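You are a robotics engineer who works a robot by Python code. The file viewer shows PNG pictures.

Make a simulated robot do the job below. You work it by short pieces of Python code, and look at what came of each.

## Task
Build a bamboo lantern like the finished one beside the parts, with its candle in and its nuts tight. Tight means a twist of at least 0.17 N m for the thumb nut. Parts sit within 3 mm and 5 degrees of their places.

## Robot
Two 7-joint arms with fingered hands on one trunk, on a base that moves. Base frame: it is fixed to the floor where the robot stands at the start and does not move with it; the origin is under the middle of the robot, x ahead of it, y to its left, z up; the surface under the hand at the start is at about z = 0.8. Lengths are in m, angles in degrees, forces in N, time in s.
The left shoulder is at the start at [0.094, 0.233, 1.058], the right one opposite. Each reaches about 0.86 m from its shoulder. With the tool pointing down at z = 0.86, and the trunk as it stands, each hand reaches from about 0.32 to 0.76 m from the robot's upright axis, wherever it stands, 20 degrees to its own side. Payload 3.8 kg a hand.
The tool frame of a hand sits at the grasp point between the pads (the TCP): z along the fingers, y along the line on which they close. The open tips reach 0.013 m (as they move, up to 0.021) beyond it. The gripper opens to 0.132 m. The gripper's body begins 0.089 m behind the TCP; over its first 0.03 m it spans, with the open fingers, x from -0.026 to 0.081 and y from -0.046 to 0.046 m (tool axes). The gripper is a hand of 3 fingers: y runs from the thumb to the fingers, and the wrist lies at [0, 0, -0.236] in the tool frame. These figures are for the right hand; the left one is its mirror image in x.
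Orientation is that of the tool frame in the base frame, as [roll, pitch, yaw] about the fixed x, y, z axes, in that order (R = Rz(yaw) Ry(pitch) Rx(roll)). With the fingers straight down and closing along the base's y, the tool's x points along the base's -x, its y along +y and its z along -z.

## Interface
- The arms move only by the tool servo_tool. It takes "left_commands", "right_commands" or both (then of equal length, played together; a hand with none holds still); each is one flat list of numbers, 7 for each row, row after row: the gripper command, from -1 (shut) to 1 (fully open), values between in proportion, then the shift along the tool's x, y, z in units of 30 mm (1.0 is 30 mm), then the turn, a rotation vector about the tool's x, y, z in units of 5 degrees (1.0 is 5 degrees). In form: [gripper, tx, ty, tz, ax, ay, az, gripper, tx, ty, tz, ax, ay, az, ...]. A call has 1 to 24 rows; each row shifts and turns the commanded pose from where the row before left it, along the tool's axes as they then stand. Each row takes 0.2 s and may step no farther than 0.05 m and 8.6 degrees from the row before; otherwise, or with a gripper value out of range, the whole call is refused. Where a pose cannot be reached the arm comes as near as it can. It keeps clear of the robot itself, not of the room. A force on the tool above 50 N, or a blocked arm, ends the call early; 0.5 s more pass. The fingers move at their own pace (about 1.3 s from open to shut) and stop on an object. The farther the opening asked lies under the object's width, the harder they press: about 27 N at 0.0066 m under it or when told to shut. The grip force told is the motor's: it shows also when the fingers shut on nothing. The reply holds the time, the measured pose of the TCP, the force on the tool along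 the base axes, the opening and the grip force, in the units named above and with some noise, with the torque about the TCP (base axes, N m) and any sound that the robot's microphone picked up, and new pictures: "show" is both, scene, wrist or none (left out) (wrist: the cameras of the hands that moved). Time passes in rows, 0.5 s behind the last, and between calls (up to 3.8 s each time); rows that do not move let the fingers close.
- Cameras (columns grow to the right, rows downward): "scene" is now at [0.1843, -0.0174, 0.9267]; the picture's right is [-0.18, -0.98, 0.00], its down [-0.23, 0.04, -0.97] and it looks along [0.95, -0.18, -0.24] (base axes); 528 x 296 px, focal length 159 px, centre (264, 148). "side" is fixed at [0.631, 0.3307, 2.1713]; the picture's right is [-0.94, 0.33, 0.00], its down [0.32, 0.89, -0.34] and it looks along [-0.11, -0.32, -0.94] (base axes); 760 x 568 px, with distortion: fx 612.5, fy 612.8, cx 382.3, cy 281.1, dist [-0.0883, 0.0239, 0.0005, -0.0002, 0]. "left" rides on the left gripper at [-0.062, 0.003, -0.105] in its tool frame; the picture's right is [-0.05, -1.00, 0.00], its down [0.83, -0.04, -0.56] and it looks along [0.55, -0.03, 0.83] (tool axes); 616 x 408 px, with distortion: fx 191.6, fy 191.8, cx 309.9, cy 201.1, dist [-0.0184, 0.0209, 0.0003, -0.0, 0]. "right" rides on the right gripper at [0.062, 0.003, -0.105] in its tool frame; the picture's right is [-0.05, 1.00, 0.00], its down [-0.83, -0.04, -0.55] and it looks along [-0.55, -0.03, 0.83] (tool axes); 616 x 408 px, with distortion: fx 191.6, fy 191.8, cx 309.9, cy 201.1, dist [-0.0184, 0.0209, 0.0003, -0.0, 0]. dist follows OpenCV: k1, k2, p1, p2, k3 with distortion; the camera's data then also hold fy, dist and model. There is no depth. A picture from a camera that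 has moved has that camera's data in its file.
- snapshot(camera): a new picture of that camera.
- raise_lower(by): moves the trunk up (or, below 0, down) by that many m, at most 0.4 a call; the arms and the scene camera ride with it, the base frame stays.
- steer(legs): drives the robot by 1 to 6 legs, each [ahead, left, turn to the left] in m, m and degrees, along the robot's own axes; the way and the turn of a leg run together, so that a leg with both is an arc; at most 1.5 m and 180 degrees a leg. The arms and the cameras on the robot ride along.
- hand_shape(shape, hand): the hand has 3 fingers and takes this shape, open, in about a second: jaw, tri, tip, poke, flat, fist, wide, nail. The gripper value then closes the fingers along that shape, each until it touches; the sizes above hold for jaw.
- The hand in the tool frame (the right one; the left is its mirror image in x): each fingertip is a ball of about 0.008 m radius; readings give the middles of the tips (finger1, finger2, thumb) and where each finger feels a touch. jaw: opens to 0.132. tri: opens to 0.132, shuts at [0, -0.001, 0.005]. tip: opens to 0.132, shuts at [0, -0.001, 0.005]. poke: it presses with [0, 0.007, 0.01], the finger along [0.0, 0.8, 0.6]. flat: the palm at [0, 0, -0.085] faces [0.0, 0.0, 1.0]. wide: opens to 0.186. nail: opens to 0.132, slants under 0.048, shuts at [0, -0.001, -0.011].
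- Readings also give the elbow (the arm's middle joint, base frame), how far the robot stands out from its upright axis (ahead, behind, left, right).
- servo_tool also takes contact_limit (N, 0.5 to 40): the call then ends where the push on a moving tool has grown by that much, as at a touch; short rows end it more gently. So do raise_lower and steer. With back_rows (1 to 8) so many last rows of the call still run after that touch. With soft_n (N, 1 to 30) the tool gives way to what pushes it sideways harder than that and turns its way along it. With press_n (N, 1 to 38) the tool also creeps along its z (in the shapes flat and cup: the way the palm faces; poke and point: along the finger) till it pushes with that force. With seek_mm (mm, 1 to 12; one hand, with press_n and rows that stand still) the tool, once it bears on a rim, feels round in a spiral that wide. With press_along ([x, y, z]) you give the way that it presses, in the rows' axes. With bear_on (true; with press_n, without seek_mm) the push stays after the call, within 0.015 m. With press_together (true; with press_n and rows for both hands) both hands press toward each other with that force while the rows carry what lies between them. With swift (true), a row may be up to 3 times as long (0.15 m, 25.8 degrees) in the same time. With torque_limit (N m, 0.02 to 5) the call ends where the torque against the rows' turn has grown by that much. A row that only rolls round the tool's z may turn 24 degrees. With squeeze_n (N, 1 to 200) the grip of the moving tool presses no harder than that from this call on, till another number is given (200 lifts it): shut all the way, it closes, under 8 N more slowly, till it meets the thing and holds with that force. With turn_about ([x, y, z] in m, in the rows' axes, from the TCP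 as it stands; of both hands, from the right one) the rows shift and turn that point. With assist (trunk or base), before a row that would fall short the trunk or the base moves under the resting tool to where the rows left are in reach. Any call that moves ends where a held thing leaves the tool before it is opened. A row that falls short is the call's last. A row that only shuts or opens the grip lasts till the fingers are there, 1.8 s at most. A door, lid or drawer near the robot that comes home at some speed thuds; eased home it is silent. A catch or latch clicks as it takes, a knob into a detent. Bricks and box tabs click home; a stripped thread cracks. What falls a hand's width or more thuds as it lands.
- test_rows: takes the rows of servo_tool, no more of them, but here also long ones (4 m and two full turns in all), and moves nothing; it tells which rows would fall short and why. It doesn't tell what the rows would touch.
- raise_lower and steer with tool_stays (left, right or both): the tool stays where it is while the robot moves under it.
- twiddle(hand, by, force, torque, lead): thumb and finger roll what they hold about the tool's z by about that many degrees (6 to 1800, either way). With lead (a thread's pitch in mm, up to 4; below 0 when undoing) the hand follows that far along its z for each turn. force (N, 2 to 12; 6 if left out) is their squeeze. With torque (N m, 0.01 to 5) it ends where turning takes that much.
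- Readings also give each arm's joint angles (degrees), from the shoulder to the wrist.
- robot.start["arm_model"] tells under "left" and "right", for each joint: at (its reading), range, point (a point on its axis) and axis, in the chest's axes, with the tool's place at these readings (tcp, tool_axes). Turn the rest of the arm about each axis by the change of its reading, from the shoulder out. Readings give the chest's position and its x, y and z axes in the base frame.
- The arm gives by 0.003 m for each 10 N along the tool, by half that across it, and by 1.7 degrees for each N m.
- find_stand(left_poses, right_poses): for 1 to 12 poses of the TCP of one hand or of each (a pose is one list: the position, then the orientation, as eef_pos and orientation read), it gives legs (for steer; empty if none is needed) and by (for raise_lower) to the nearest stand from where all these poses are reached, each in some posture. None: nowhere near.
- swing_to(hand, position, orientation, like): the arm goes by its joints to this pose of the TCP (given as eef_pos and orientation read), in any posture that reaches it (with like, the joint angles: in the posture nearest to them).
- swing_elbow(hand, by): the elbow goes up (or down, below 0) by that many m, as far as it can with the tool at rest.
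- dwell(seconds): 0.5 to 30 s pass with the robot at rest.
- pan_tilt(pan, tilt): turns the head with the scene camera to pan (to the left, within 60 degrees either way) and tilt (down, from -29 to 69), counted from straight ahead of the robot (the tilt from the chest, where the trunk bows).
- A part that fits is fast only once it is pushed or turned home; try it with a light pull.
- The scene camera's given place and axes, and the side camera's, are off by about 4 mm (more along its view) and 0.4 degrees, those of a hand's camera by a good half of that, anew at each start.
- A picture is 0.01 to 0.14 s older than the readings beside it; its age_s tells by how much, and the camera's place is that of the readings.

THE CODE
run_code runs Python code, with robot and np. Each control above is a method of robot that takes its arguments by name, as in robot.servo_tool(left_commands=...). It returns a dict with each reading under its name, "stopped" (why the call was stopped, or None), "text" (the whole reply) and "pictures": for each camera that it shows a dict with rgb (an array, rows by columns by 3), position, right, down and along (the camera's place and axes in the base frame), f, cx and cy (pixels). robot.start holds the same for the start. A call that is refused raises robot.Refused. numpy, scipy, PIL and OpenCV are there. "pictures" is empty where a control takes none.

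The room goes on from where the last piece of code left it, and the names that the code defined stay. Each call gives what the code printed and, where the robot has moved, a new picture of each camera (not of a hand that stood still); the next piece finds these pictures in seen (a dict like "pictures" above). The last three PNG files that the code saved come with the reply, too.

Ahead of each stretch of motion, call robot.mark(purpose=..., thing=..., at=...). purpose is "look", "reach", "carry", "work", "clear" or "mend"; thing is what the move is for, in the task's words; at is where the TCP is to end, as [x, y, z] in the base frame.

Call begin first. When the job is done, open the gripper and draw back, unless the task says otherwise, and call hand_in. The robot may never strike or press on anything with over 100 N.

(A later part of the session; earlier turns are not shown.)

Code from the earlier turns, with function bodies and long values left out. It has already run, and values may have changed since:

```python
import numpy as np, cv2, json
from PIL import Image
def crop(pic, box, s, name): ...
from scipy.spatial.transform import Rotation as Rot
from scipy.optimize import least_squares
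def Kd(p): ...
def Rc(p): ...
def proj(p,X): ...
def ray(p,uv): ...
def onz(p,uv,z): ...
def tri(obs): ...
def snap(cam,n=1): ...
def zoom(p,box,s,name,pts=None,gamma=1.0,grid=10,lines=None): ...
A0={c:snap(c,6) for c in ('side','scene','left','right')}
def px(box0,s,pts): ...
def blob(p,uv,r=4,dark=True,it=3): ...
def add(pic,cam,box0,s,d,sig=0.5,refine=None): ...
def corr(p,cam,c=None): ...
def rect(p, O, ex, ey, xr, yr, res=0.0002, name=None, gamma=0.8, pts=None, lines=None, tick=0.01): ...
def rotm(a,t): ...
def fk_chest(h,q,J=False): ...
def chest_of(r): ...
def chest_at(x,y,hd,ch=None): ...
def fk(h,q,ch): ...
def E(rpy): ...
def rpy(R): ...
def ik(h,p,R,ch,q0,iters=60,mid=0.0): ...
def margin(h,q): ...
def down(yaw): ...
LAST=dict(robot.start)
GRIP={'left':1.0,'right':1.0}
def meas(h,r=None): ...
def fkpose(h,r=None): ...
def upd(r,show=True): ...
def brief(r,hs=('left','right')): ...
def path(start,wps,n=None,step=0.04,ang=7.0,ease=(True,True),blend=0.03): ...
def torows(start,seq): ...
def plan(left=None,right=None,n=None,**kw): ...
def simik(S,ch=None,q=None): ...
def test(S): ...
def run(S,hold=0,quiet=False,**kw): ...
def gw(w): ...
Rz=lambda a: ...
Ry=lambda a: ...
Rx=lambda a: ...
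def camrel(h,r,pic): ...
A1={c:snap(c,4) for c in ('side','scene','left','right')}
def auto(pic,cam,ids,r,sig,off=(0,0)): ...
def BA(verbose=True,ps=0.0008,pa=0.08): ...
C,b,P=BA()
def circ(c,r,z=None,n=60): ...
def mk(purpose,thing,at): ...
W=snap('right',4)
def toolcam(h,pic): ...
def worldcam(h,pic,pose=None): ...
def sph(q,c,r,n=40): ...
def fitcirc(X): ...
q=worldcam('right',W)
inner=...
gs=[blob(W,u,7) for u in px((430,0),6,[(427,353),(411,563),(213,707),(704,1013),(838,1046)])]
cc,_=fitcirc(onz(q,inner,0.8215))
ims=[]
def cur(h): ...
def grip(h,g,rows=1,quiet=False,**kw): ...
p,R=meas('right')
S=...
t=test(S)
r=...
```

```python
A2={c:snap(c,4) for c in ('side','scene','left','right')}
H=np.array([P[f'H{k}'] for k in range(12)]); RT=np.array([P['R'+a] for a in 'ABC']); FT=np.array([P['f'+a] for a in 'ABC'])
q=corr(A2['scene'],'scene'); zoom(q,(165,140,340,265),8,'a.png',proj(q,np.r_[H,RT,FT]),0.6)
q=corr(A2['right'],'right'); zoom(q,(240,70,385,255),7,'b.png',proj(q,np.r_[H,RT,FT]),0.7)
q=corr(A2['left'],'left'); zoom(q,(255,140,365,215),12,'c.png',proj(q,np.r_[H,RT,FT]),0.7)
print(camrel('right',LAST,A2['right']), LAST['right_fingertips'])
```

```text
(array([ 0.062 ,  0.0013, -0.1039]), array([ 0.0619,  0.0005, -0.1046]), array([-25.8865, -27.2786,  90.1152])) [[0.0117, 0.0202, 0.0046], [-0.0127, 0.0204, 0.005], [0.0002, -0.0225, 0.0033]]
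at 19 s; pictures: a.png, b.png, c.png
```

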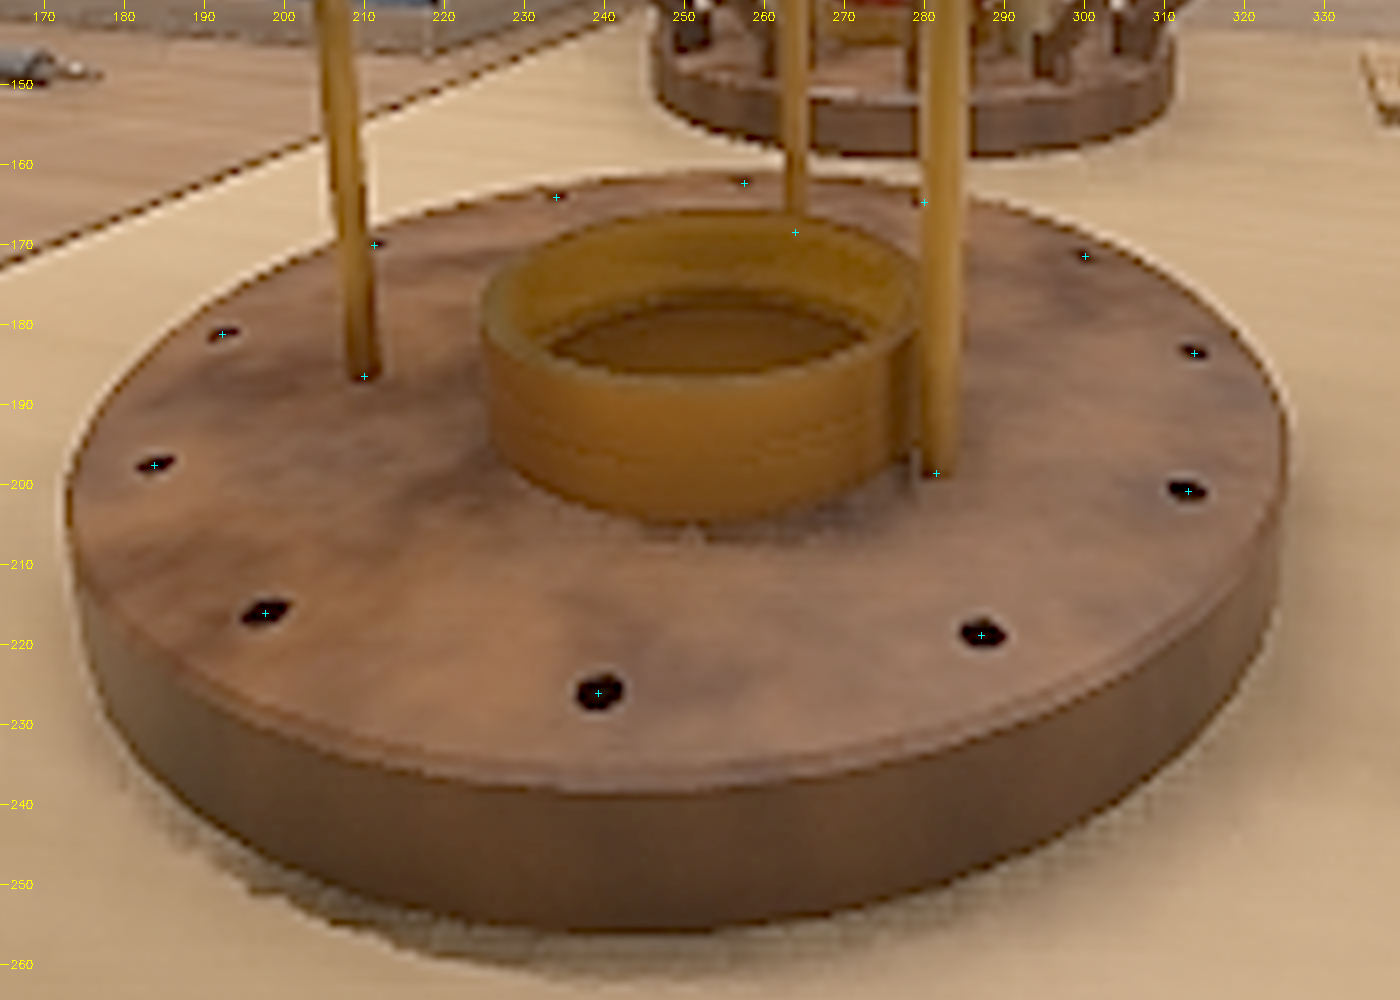

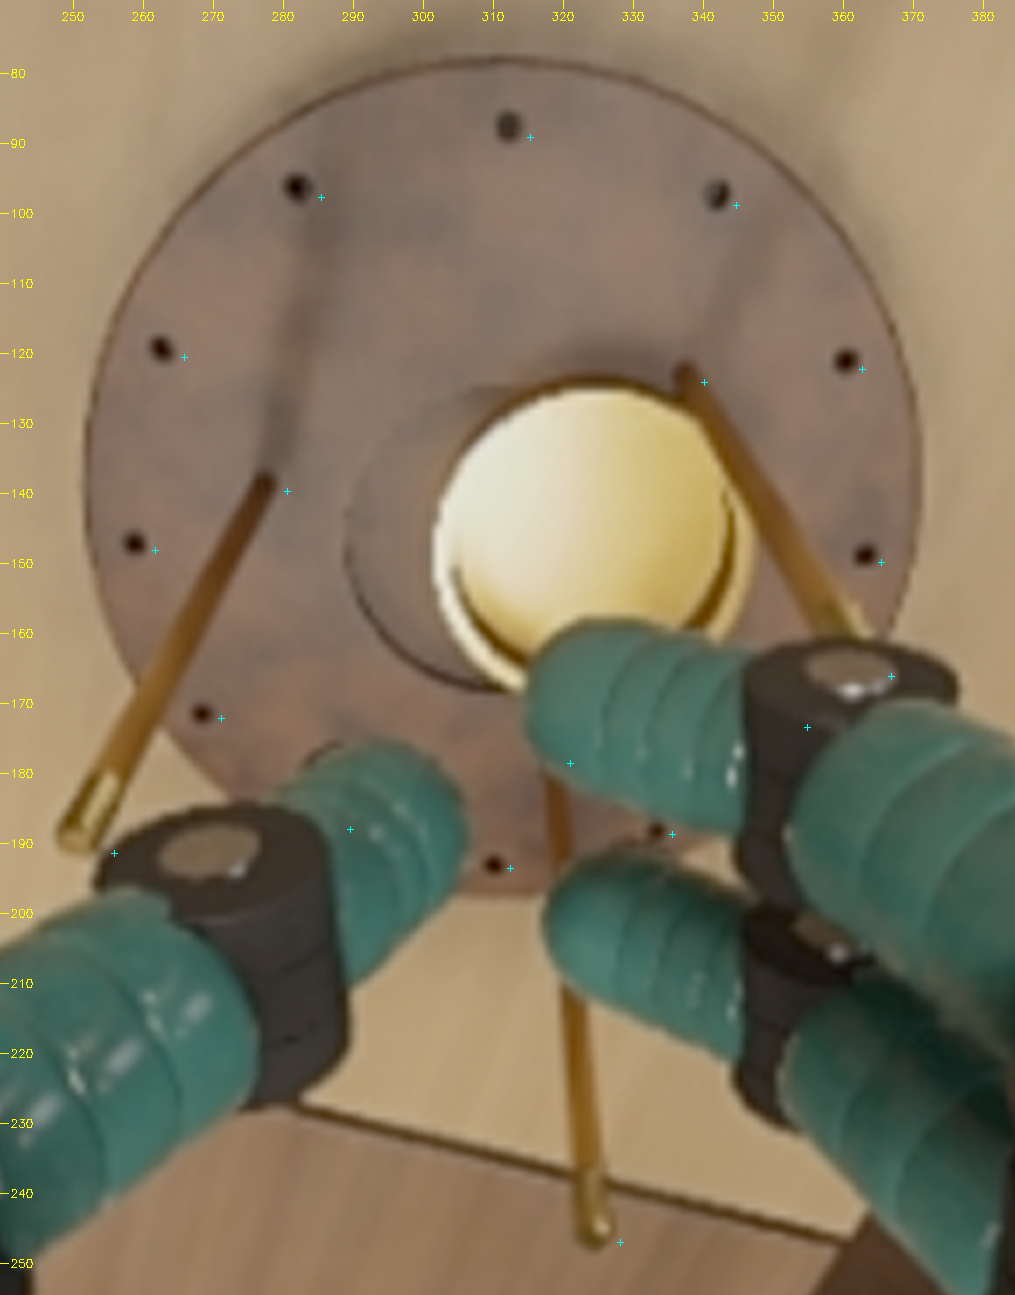

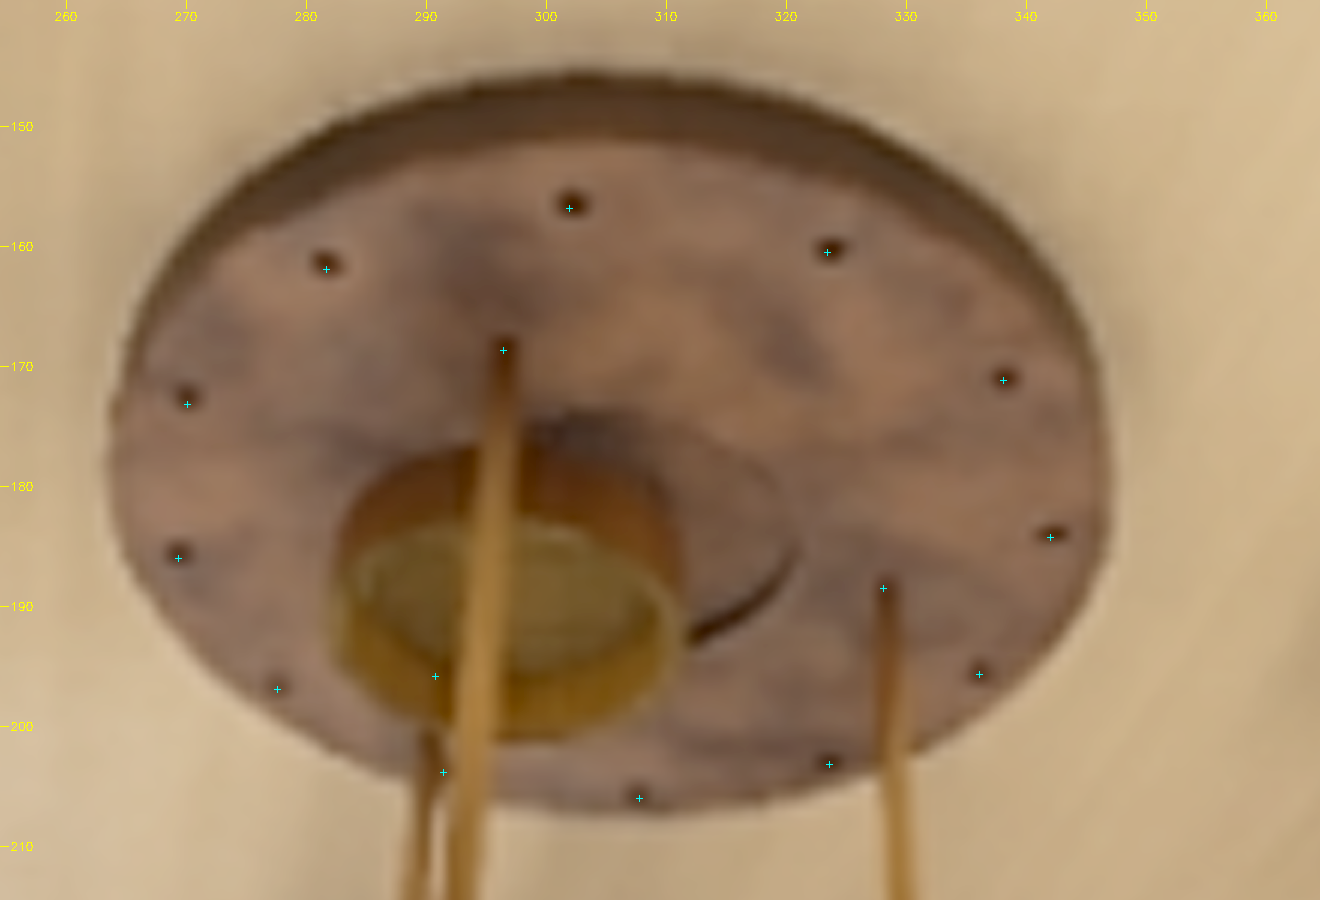

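```python
def campose_fit(q0,X,uv,sig=0.2,ps=0.004,pa=0.15):
    """refine camera q0 from known points; returns camera, residuals"""
    X=np.array(X); uv=np.array(uv); sig=np.broadcast_to(np.array(sig,float).reshape(-1,1),uv.shape)
    f=lambda d:np.r_[((proj(corr(q0,'side',d),X)-uv)/sig).ravel(),d[:3]/ps,d[3:]/np.radians(pa)]
    s=least_squares(f,np.zeros(6),x_scale=1e-3,loss='soft_l1'); q=corr(q0,'side',s.x)
    return q,proj(q,X)-uv,s.x
def toolfrom(h,q):
    tc=toolcam(h,q); Rm=Rc(tc).T; Rw=Rc(q).T; R=Rw@Rm.T; return q['position']-R@tc['position'],R
def locate(h,pic,X,r=4,off=(0,0),sig=0.2,verbose=True,**kw):
    q0=worldcam(h,pic); X=np.array(X)
    uv=np.array([blob(pic,u+off,r,it=5) for u in proj(q0,X)])
    q,res,d=campose_fit(q0,X,uv,sig,**kw)
    p,R=toolfrom(h,q); pm,Rm=meas(h)
    if verbose: print('true-read mm',((p-pm)*1e3).round(1),'rot',np.degrees(Rot.from_matrix(R@Rm.T).as_rotvec()).round(2),'res',np.abs(res).max(1).round(2))
    return q,p,R
q,p,R=locate('right',A2['right'],H[[0,1,3,4,6,7,8,9,10,11]],3.5,(-1.5,-1))
q2,p2,R2=locate('right',A2['right'],H[[0,1,3,4,6,7,8,9,10,11]],3.5,(-1.5,-1),pa=2)
rim=px((240,70),7,[(432,550),(450,465),(510,405),(600,383),(680,402),(757,530),(737,615),(470,660),(440,605)])
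print('cup',fitcirc(onz(q,rim,0.840)), 'base',b[:3])
zoom(q,(240,70,385,255),7,'b.png',proj(q,np.r_[H,RT,FT]),0.7)
zoom(A1['side'],(310,130,400,265),8,'a.png',gamma=0.7)
```

```text
true-read mm [-2.6  1.3 -2.2] rot [ 0.01 -0.01  0.07] res [0.1  0.08 0.02 2.31 0.16 0.08 0.27 0.06 0.05 0.07]
true-read mm [-2.5  1.2 -2.3] rot [0.03 0.02 0.1 ] res [0.11 0.1  0.   2.31 0.18 0.1  0.25 0.08 0.06 0.06]
cup (array([0.4468, 0.1039]), np.float64(0.03644407844168313)) base [0.4651 0.114  0.8235]
at 19 s; pictures: b.png, a.png
```

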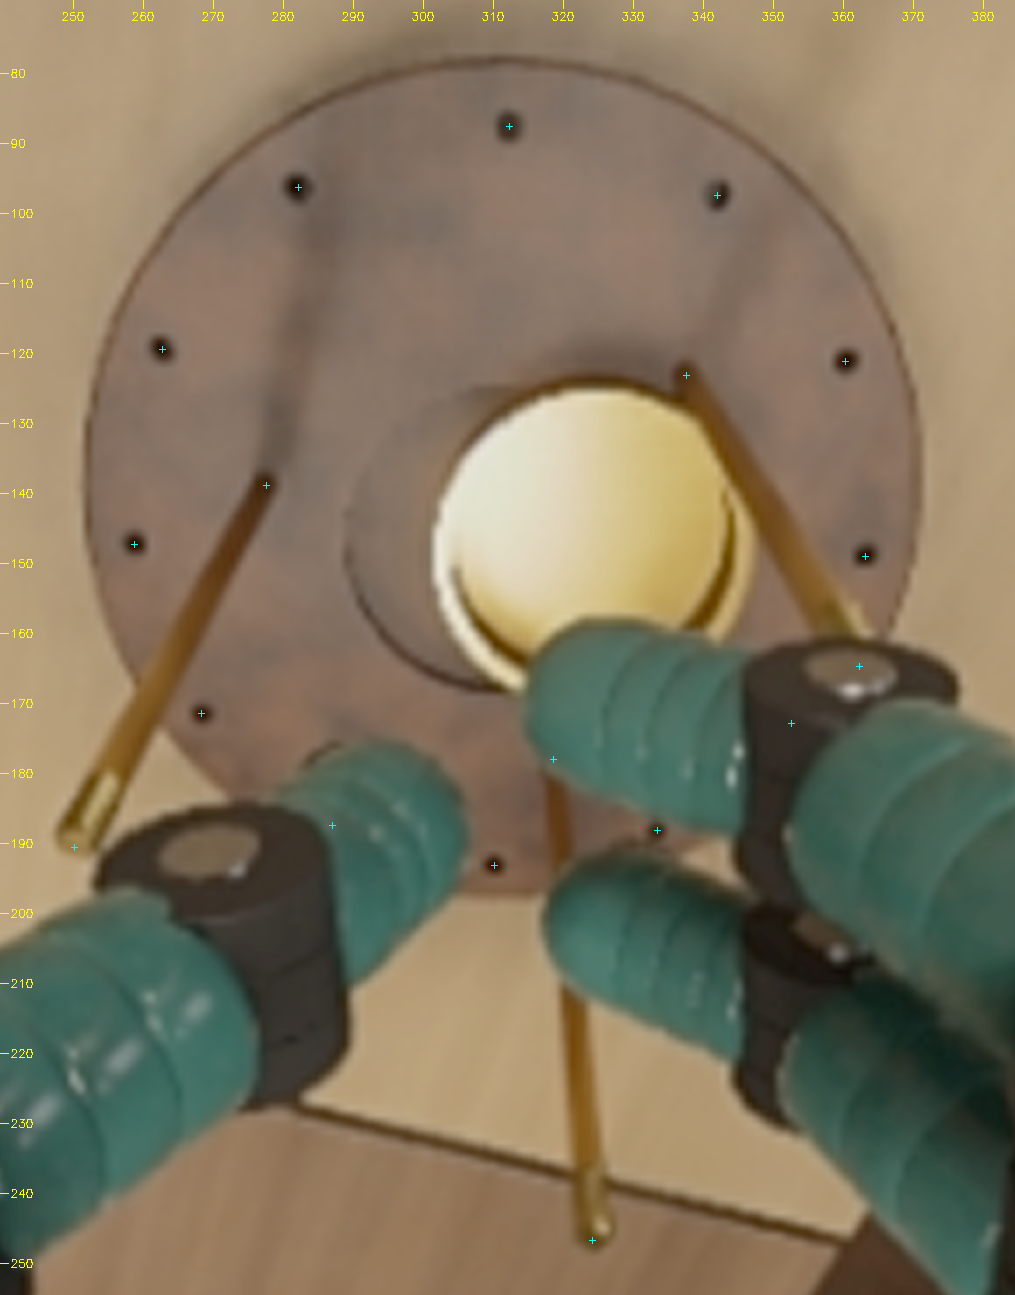

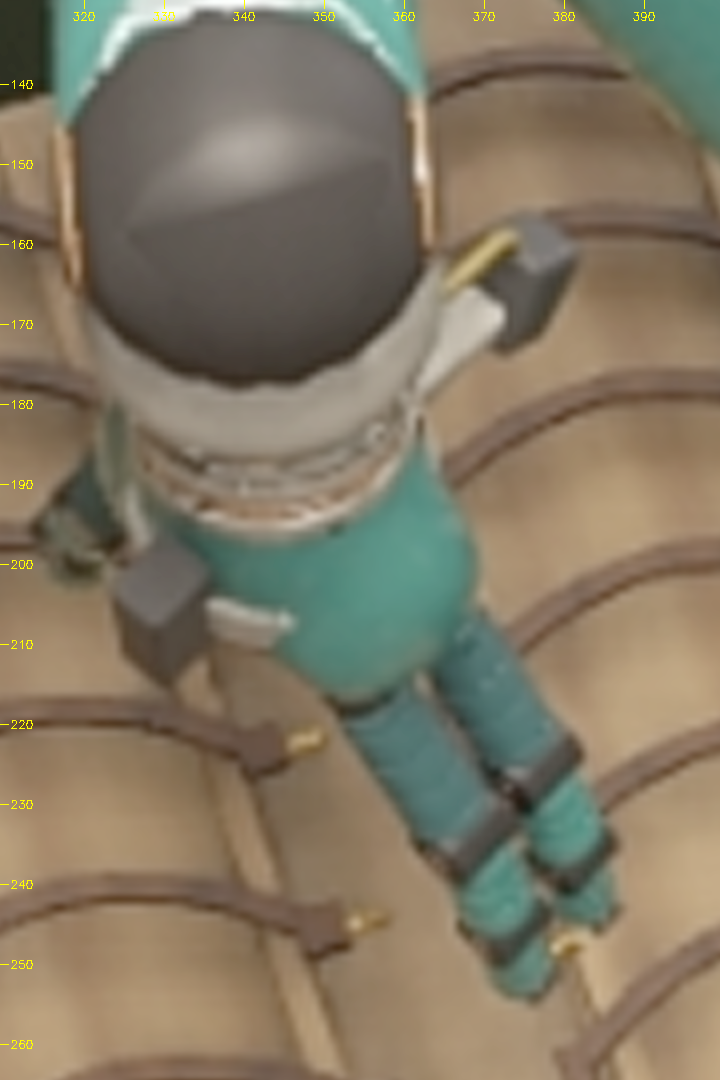

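```python
def intool(q,pose):
    p,R=pose; w=dict(q); w['position']=R.T@(q['position']-p)
    for k in ('right','down','along'): w[k]=R.T@q[k]
    return w
pose0=meas('right',robot.start); pose1=(np.array([0.531,-0.1462,1.1308]),E([179.9,0,-150.1]))
s0=intool(corr(A0['side'],'side'),pose0); s1=intool(corr(A1['side'],'side'),pose1); s2=intool(corr(A2['side'],'side'),(p,R))
print('block',tri([(s0,np.array([408.5,93.5])),(s1,np.array([329.5,205.5]))]))
print('cam',tri([(s0,np.array([465,79])),(s1,np.array([375,164.5]))]))
ims=[zoom(A0['side'],(395,50,485,170),6,None,gamma=0.7),zoom(A2['side'],(375,270,465,390),6,None,gamma=0.7),zoom(A2['side'],(455,430,595,550),6,None,gamma=0.7)]
Image.fromarray(np.hstack(ims)).save('a.png')
zoom(A2['left'],(255,215,375,350),7,'b.png',gamma=0.6)
```

```text
block (array([-0.0332, -0.0028, -0.114 ]), [array([ 0.17, -0.1 ]), array([-0.12,  0.18])])
cam (array([ 0.072 ,  0.0079, -0.1238]), [array([ 0.03, -0.02]), array([-0.02,  0.03])])
at 19 s; pictures: a.png, b.png
```

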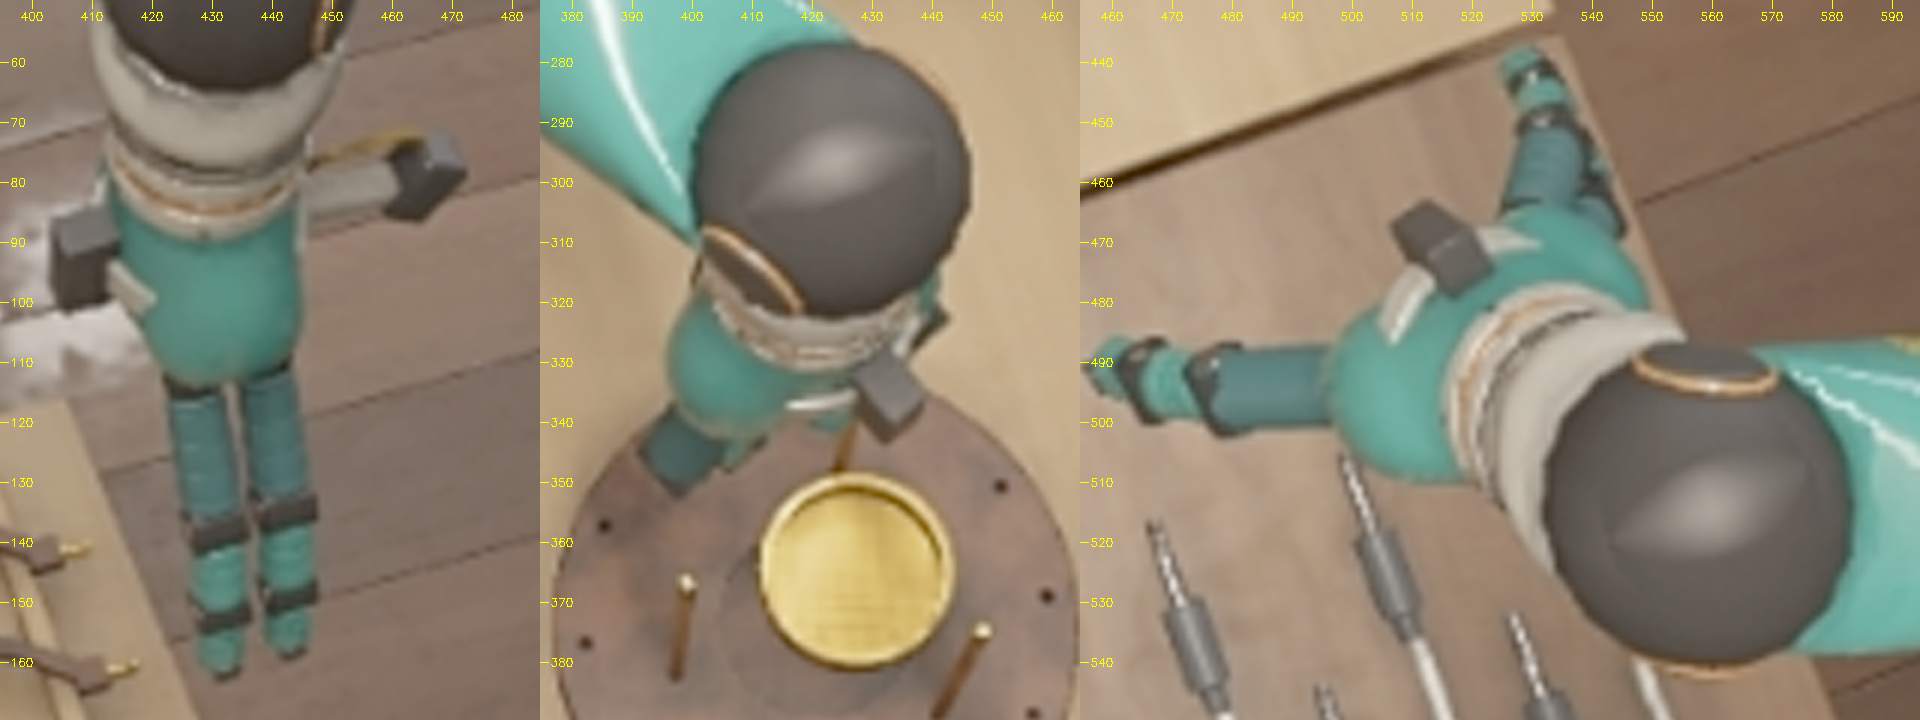

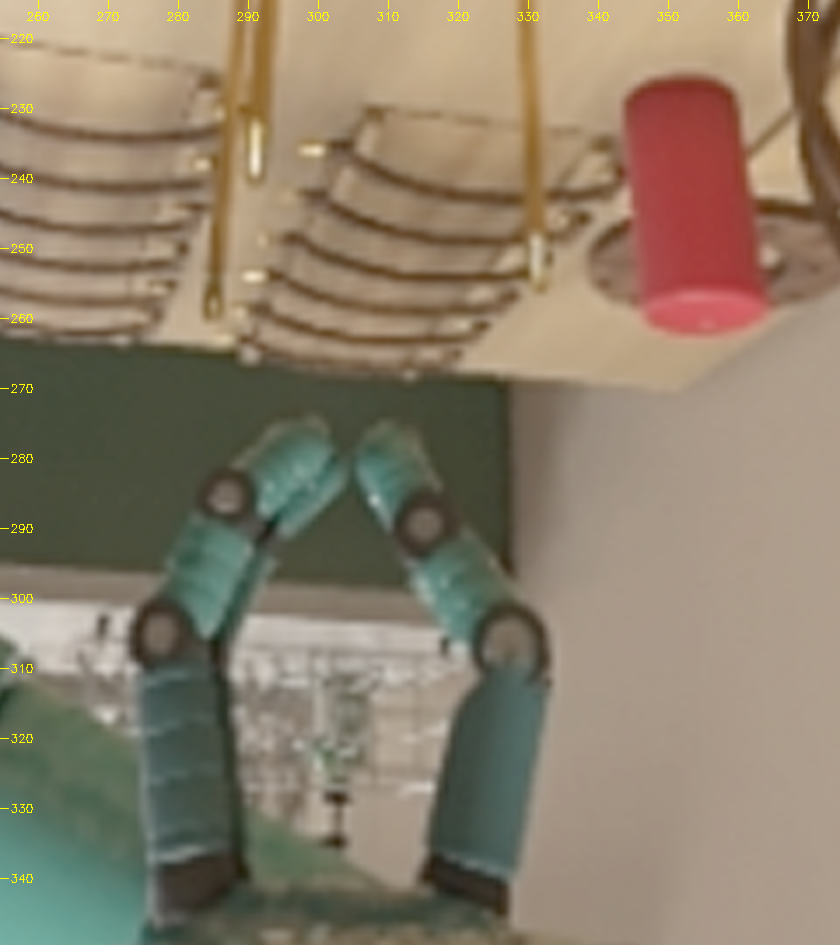

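```python
OFF={'right':p-meas('right')[0],'left':np.zeros(3)}
C0=b[:3].copy()
mk('mend','candle cup',[C0[0],C0[1],0.84])
S=plan(right=[(np.r_[C0[:2],1.025]-OFF['right'],down(294),gw(0.07)),(np.r_[C0[:2],0.925]-OFF['right'],down(294),gw(0.125))],step=0.022,blend=0.02); t=test(S)
r=run(S,hold=2)
W=snap('right',3)
q,p,R=locate('right',W,H[[0,1,7,8,9,10,11]],5,(-1.5,-1)); print(p,rpy(R))
zoom(q,(160,0,460,280),4,'b.png',proj(q,np.r_[H,RT,FT]),0.7)
```

```text
test: every row is in reach
right fingertips at the last pose, as now bent (base frame): [[0.464, 0.098, 0.922], [0.453, 0.119, 0.922], [0.478, 0.117, 0.923]]
t 22.2 stopped: None
  right [0.4681, 0.1129, 0.9281] [180.0, -0.1, -66.1] F [0.0, 0.4, 0.3] T [-0.02, 0.02, 0.0] w 0.1238 g 0.1 q [126.5, 52.4, -70.2, 116.7, -72.9, 93.6, 99.7]
  | left_mean force: [-0.04, -0.01, -0.06]
  | right_mean force: [0.04, -0.1, -0.21]
  | right joints allow a turn about the tool's z of: [80.0, -270.0]
true-read mm [-2.8  1.2 -1.7] rot [ 0.05 -0.01  0.09] res [0.16 0.03 0.1  0.35 0.13 0.1  0.11]
[0.4653 0.1141 0.9264] [-179.9753   -0.0591  -66.006 ]
at 22 s; pictures: scene, right, side, b.png
```

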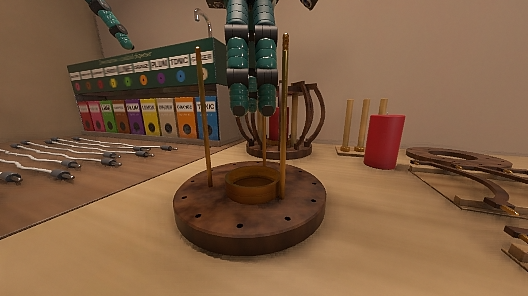

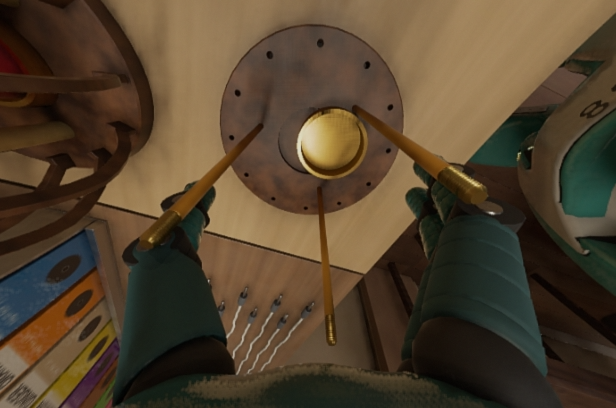

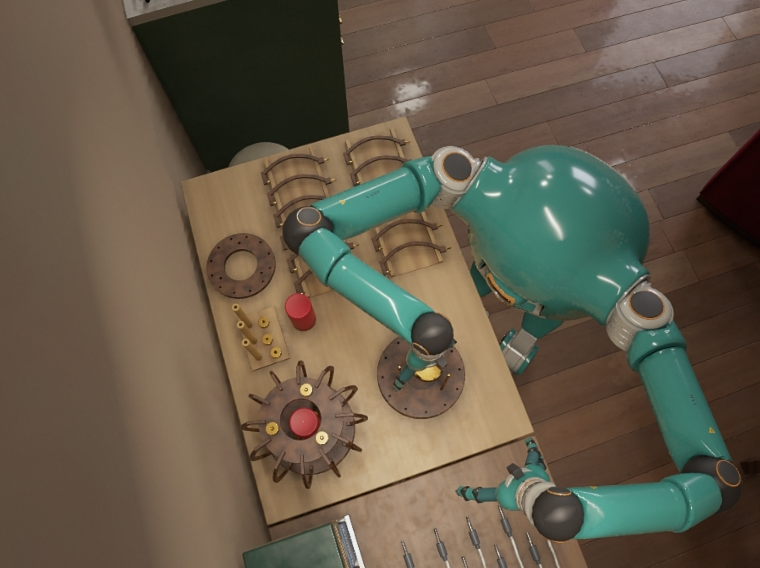

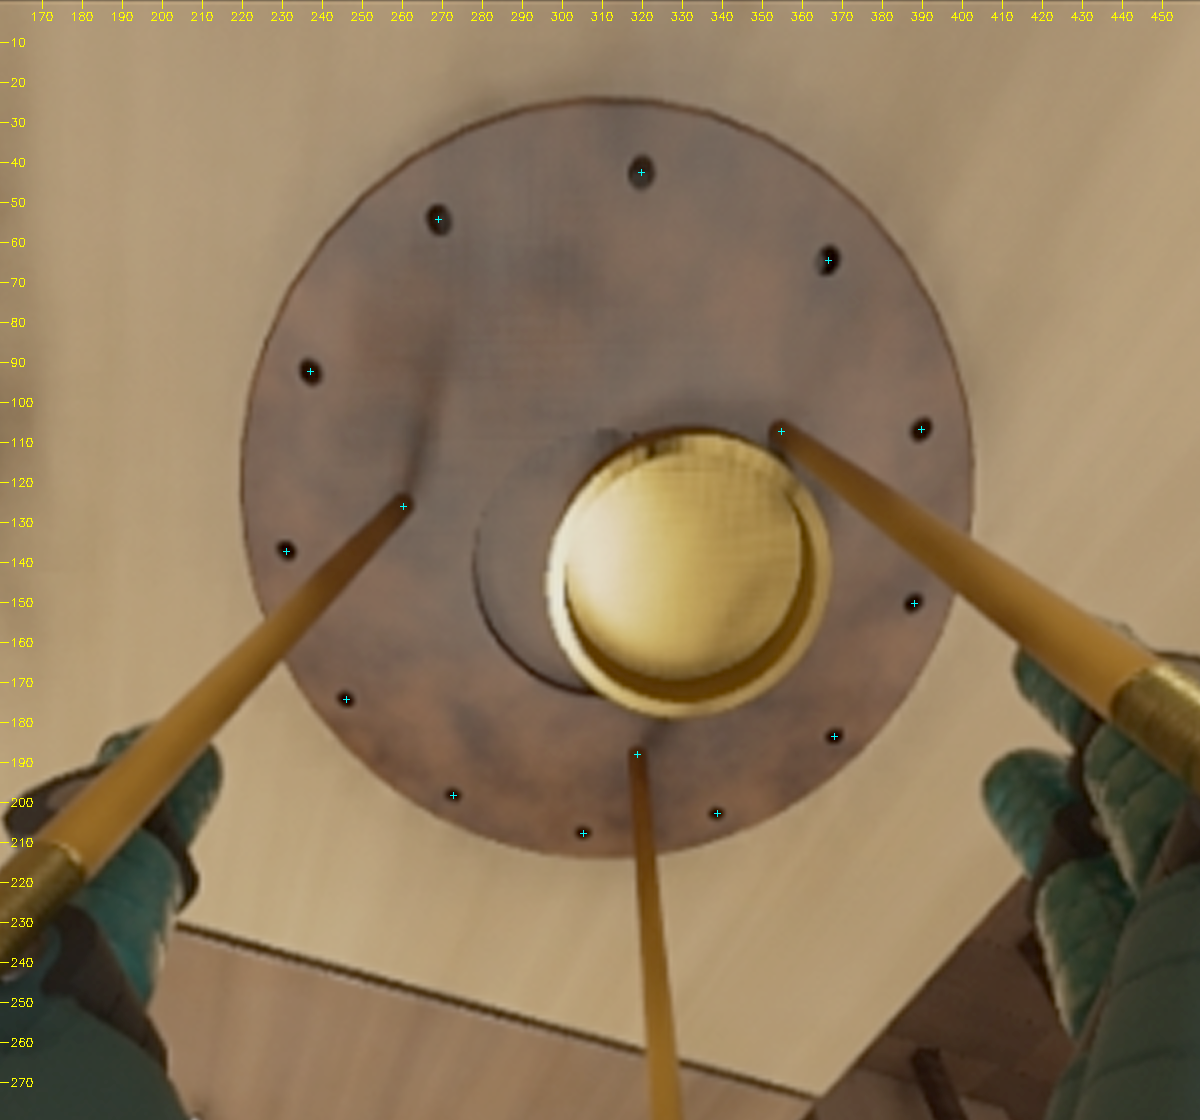

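```python
W3=W; Q3=q; pose3=(p,R)
OFF['right']=p-meas('right')[0]
S=plan(right=[(np.r_[C0[:2],0.8395]-OFF['right'],down(294),gw(0.125))],step=0.015)
r=run(S,contact_limit=4)
if not r['stopped']:
    ws=np.linspace(0.119,0.067,12)
    r=upd(robot.servo_tool(right_commands=sum([[gw(w),0,0,0,0,0,0] for w in ws],[]),squeeze_n=8),False); GRIP['right']=gw(0.067); brief(r,['right'])
    W=snap('right',3); zoom(W,(190,60,440,280),5,'b.png',gamma=0.7)
    Sc=snap('scene',3); zoom(Sc,(165,130,340,265),7,'a.png',gamma=0.6)
```

```text
t 26.1 stopped: None
  right [0.469, 0.1129, 0.84] [180.0, -0.1, -66.1] F [0.0, -1.1, -0.3] T [-0.03, 0.02, -0.02] w 0.1252 g 0.1 q [117.2, 50.4, -76.7, 120.1, -85.1, 86.5, 101.6]
  | right joints allow a turn about the tool's z of: [70.0, -270.0]
t 30.9 stopped: None
  right [0.4689, 0.1129, 0.8402] [180.0, -0.1, -66.1] F [-0.4, -0.2, 0.0] T [0.03, 0.02, 0.02] w 0.0681 g 0.2 q [117.2, 50.4, -76.7, 120.1, -85.1, 86.6, 101.6]
  | left_mean force: [-0.1, -0.11, -0.07]
  | right_mean force: [-0.17, -0.15, 0.01]
  | right_touch: [[0.0098, 0.0349, 0.0063], [-0.0105, 0.0354, 0.0069], -]
  | right joints allow a turn about the tool's z of: [70.0, -270.0]
at 31 s; pictures: scene, right, side, b.png, a.png
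```

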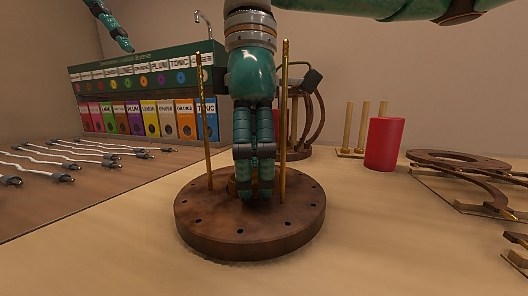

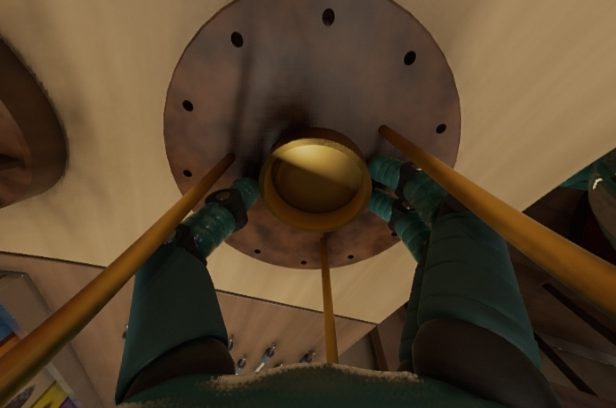

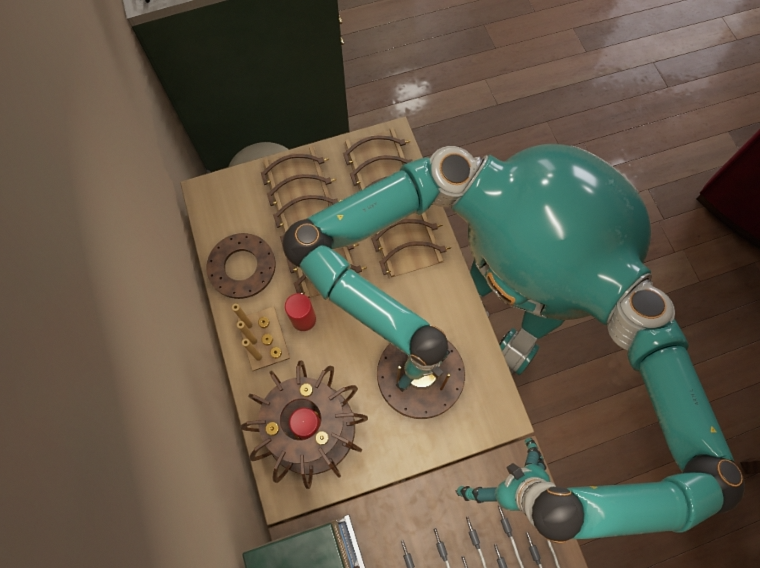

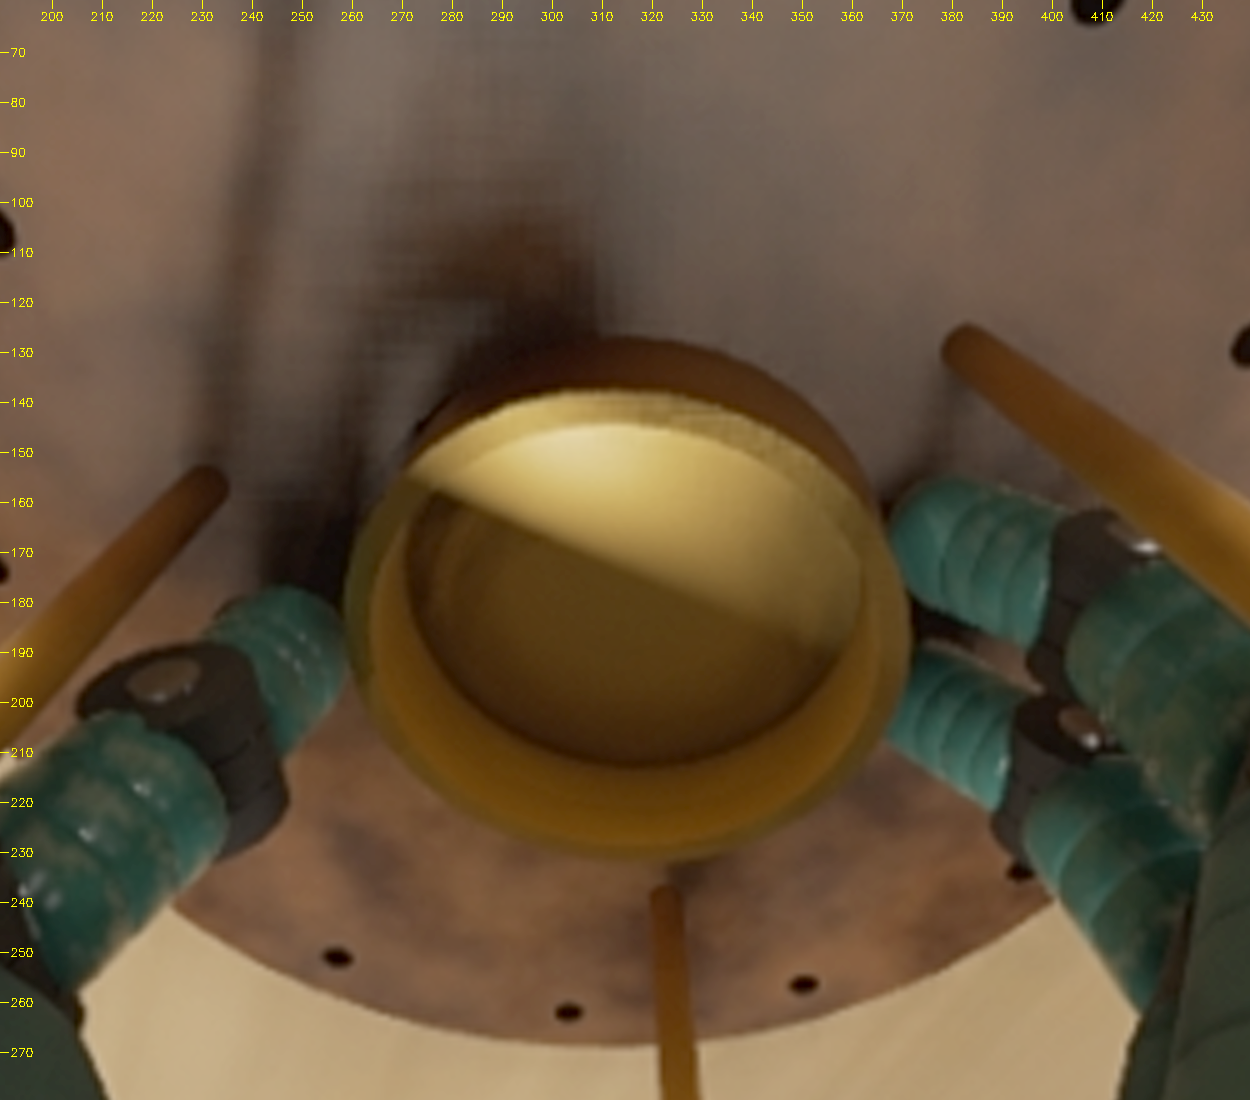

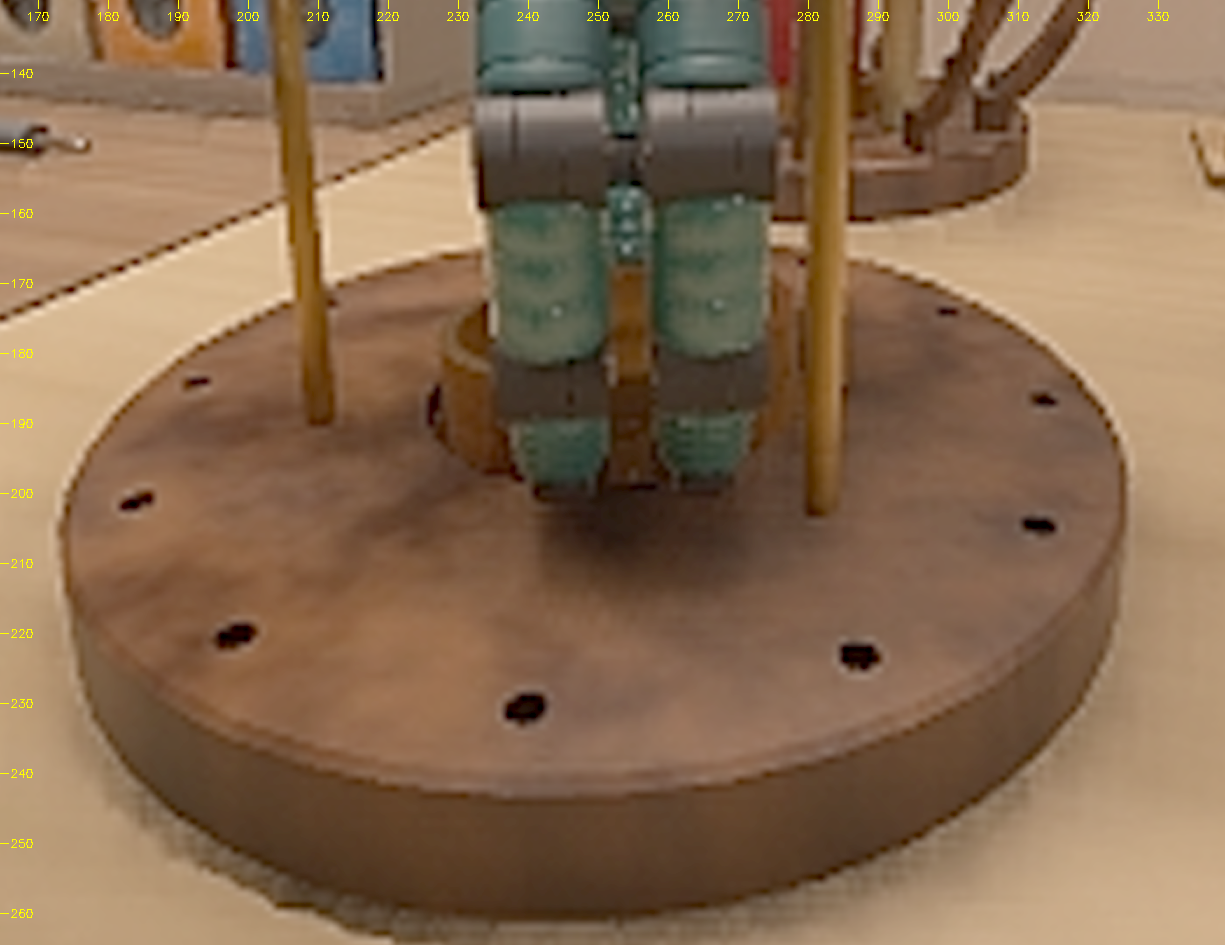

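```python
q,p,R=locate('right',W,H[[0,2,3,4,7,8,9,10,11]],7,(-2,-1)); print(p)
zoom(q,(240,110,390,245),8,'b.png',lines=[proj(q,circ(C0,0.035,0.8365)),proj(q,circ(C0,0.0315,0.8365)),proj(q,circ(C0,0.036,0.8235)),proj(q,circ(C0,0.0315,0.8215))],gamma=0.6)
WL=snap('left',4); ql,pl,Rl=locate('left',WL,H[[0,1,2,3,4,5,6]],2.3)
zoom(ql,(275,160,335,210),16,'a.png',lines=[proj(ql,circ(C0,0.035,0.8365))],gamma=0.6)
```

```text
true-read mm [-3.4  0.8 -1.7] rot [-0.09  0.07  0.16] res [0.15 0.19 0.2  0.09 0.21 0.04 0.08 0.42 0.06]
[0.4655 0.1137 0.8385]
true-read mm [-0.5 -0.1 -0.6] rot [-0.05  0.09  0.09] res [0.07 0.15 0.13 0.15 0.14 0.25 0.06]
at 31 s; pictures: b.png, a.png
```

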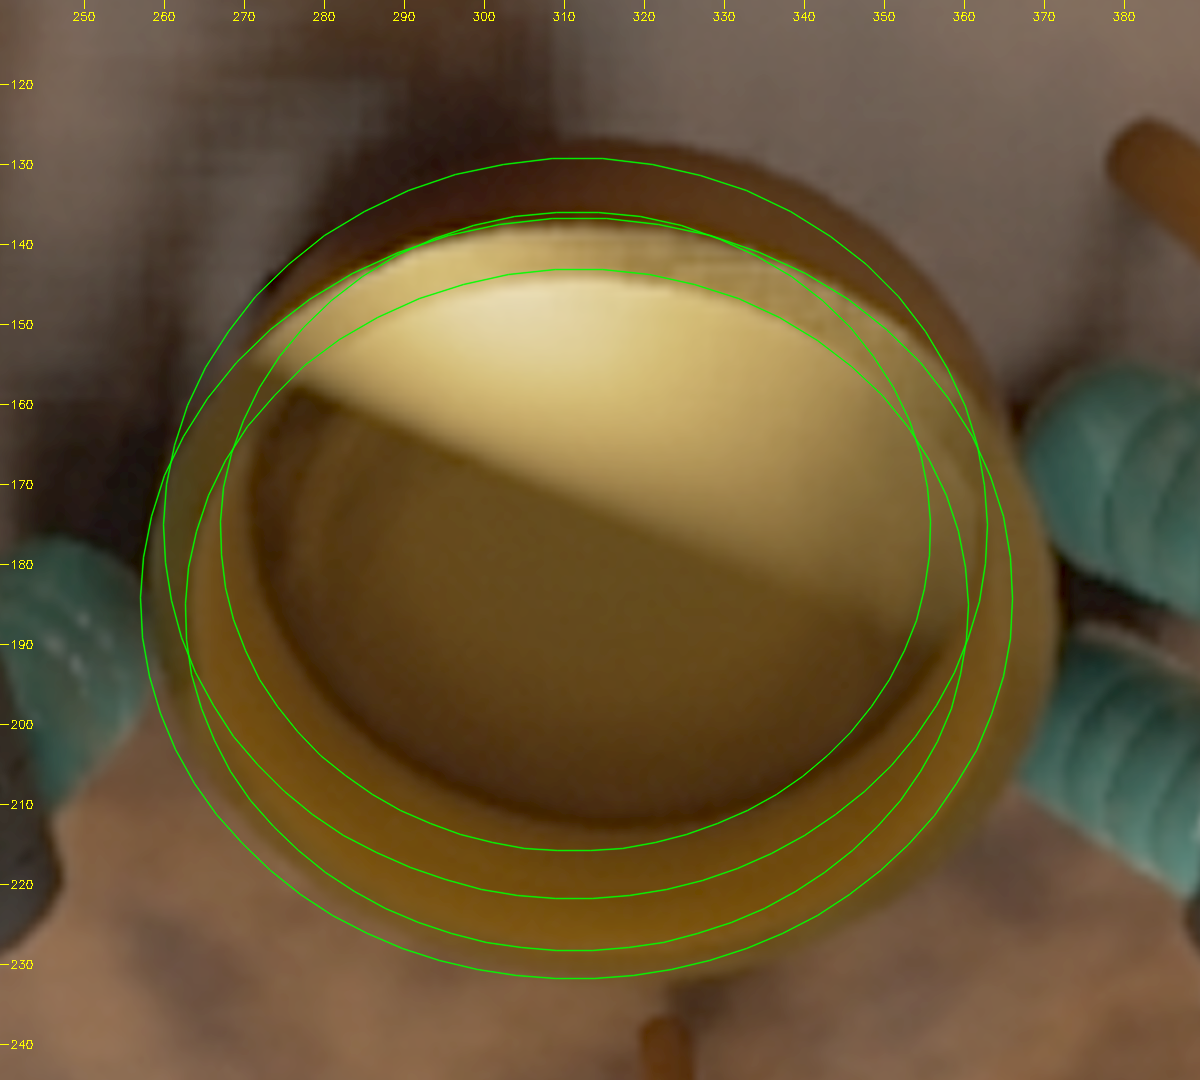

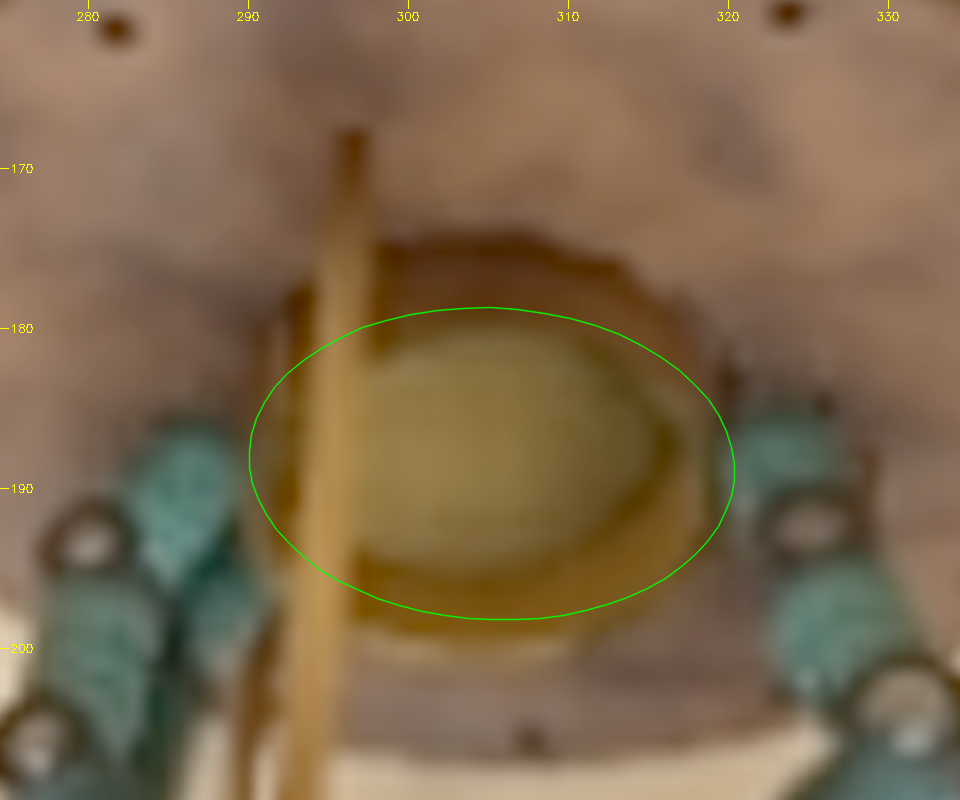

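```python
g=GRIP['right']
r=upd(robot.servo_tool(right_commands=[g,-0.0006/0.03,-0.0009/0.03,0,0,0,0]*4,contact_limit=3),False); brief(r,['right'])
W=snap('right',3)
q,p,R=locate('right',W,H[[0,2,3,4,7,8,9,10,11]],7,(-2,-1)); print(p)
zoom(q,(240,110,390,245),8,'b.png',lines=[proj(q,circ(C0,0.035,0.8365)),proj(q,circ(C0,0.0315,0.8365)),proj(q,circ(C0,0.036,0.8235)),proj(q,circ(C0,0.0315,0.8215))],gamma=0.6)
```

```text
t 32.0 stopped: None
  right [0.4697, 0.1161, 0.8414] [-179.9, -0.1, -66.1] F [-0.9, -0.9, -0.5] T [0.01, -0.02, 0.03] w 0.0687 g 0.1 q [117.3, 49.9, -76.6, 119.2, -85.0, 86.7, 101.1]
  | right_touch: [[0.0096, 0.0348, 0.0051], -, -]
  | right joints allow a turn about the tool's z of: [70.0, -270.0]
true-read mm [-2.6  1.2 -2. ] rot [-0.14  0.09  0.14] res [0.22 0.21 0.09 0.1  0.3  0.09 0.28 0.47 0.13]
[0.4671 0.1173 0.8394]
at 32 s; pictures: scene, right, side, b.png
```

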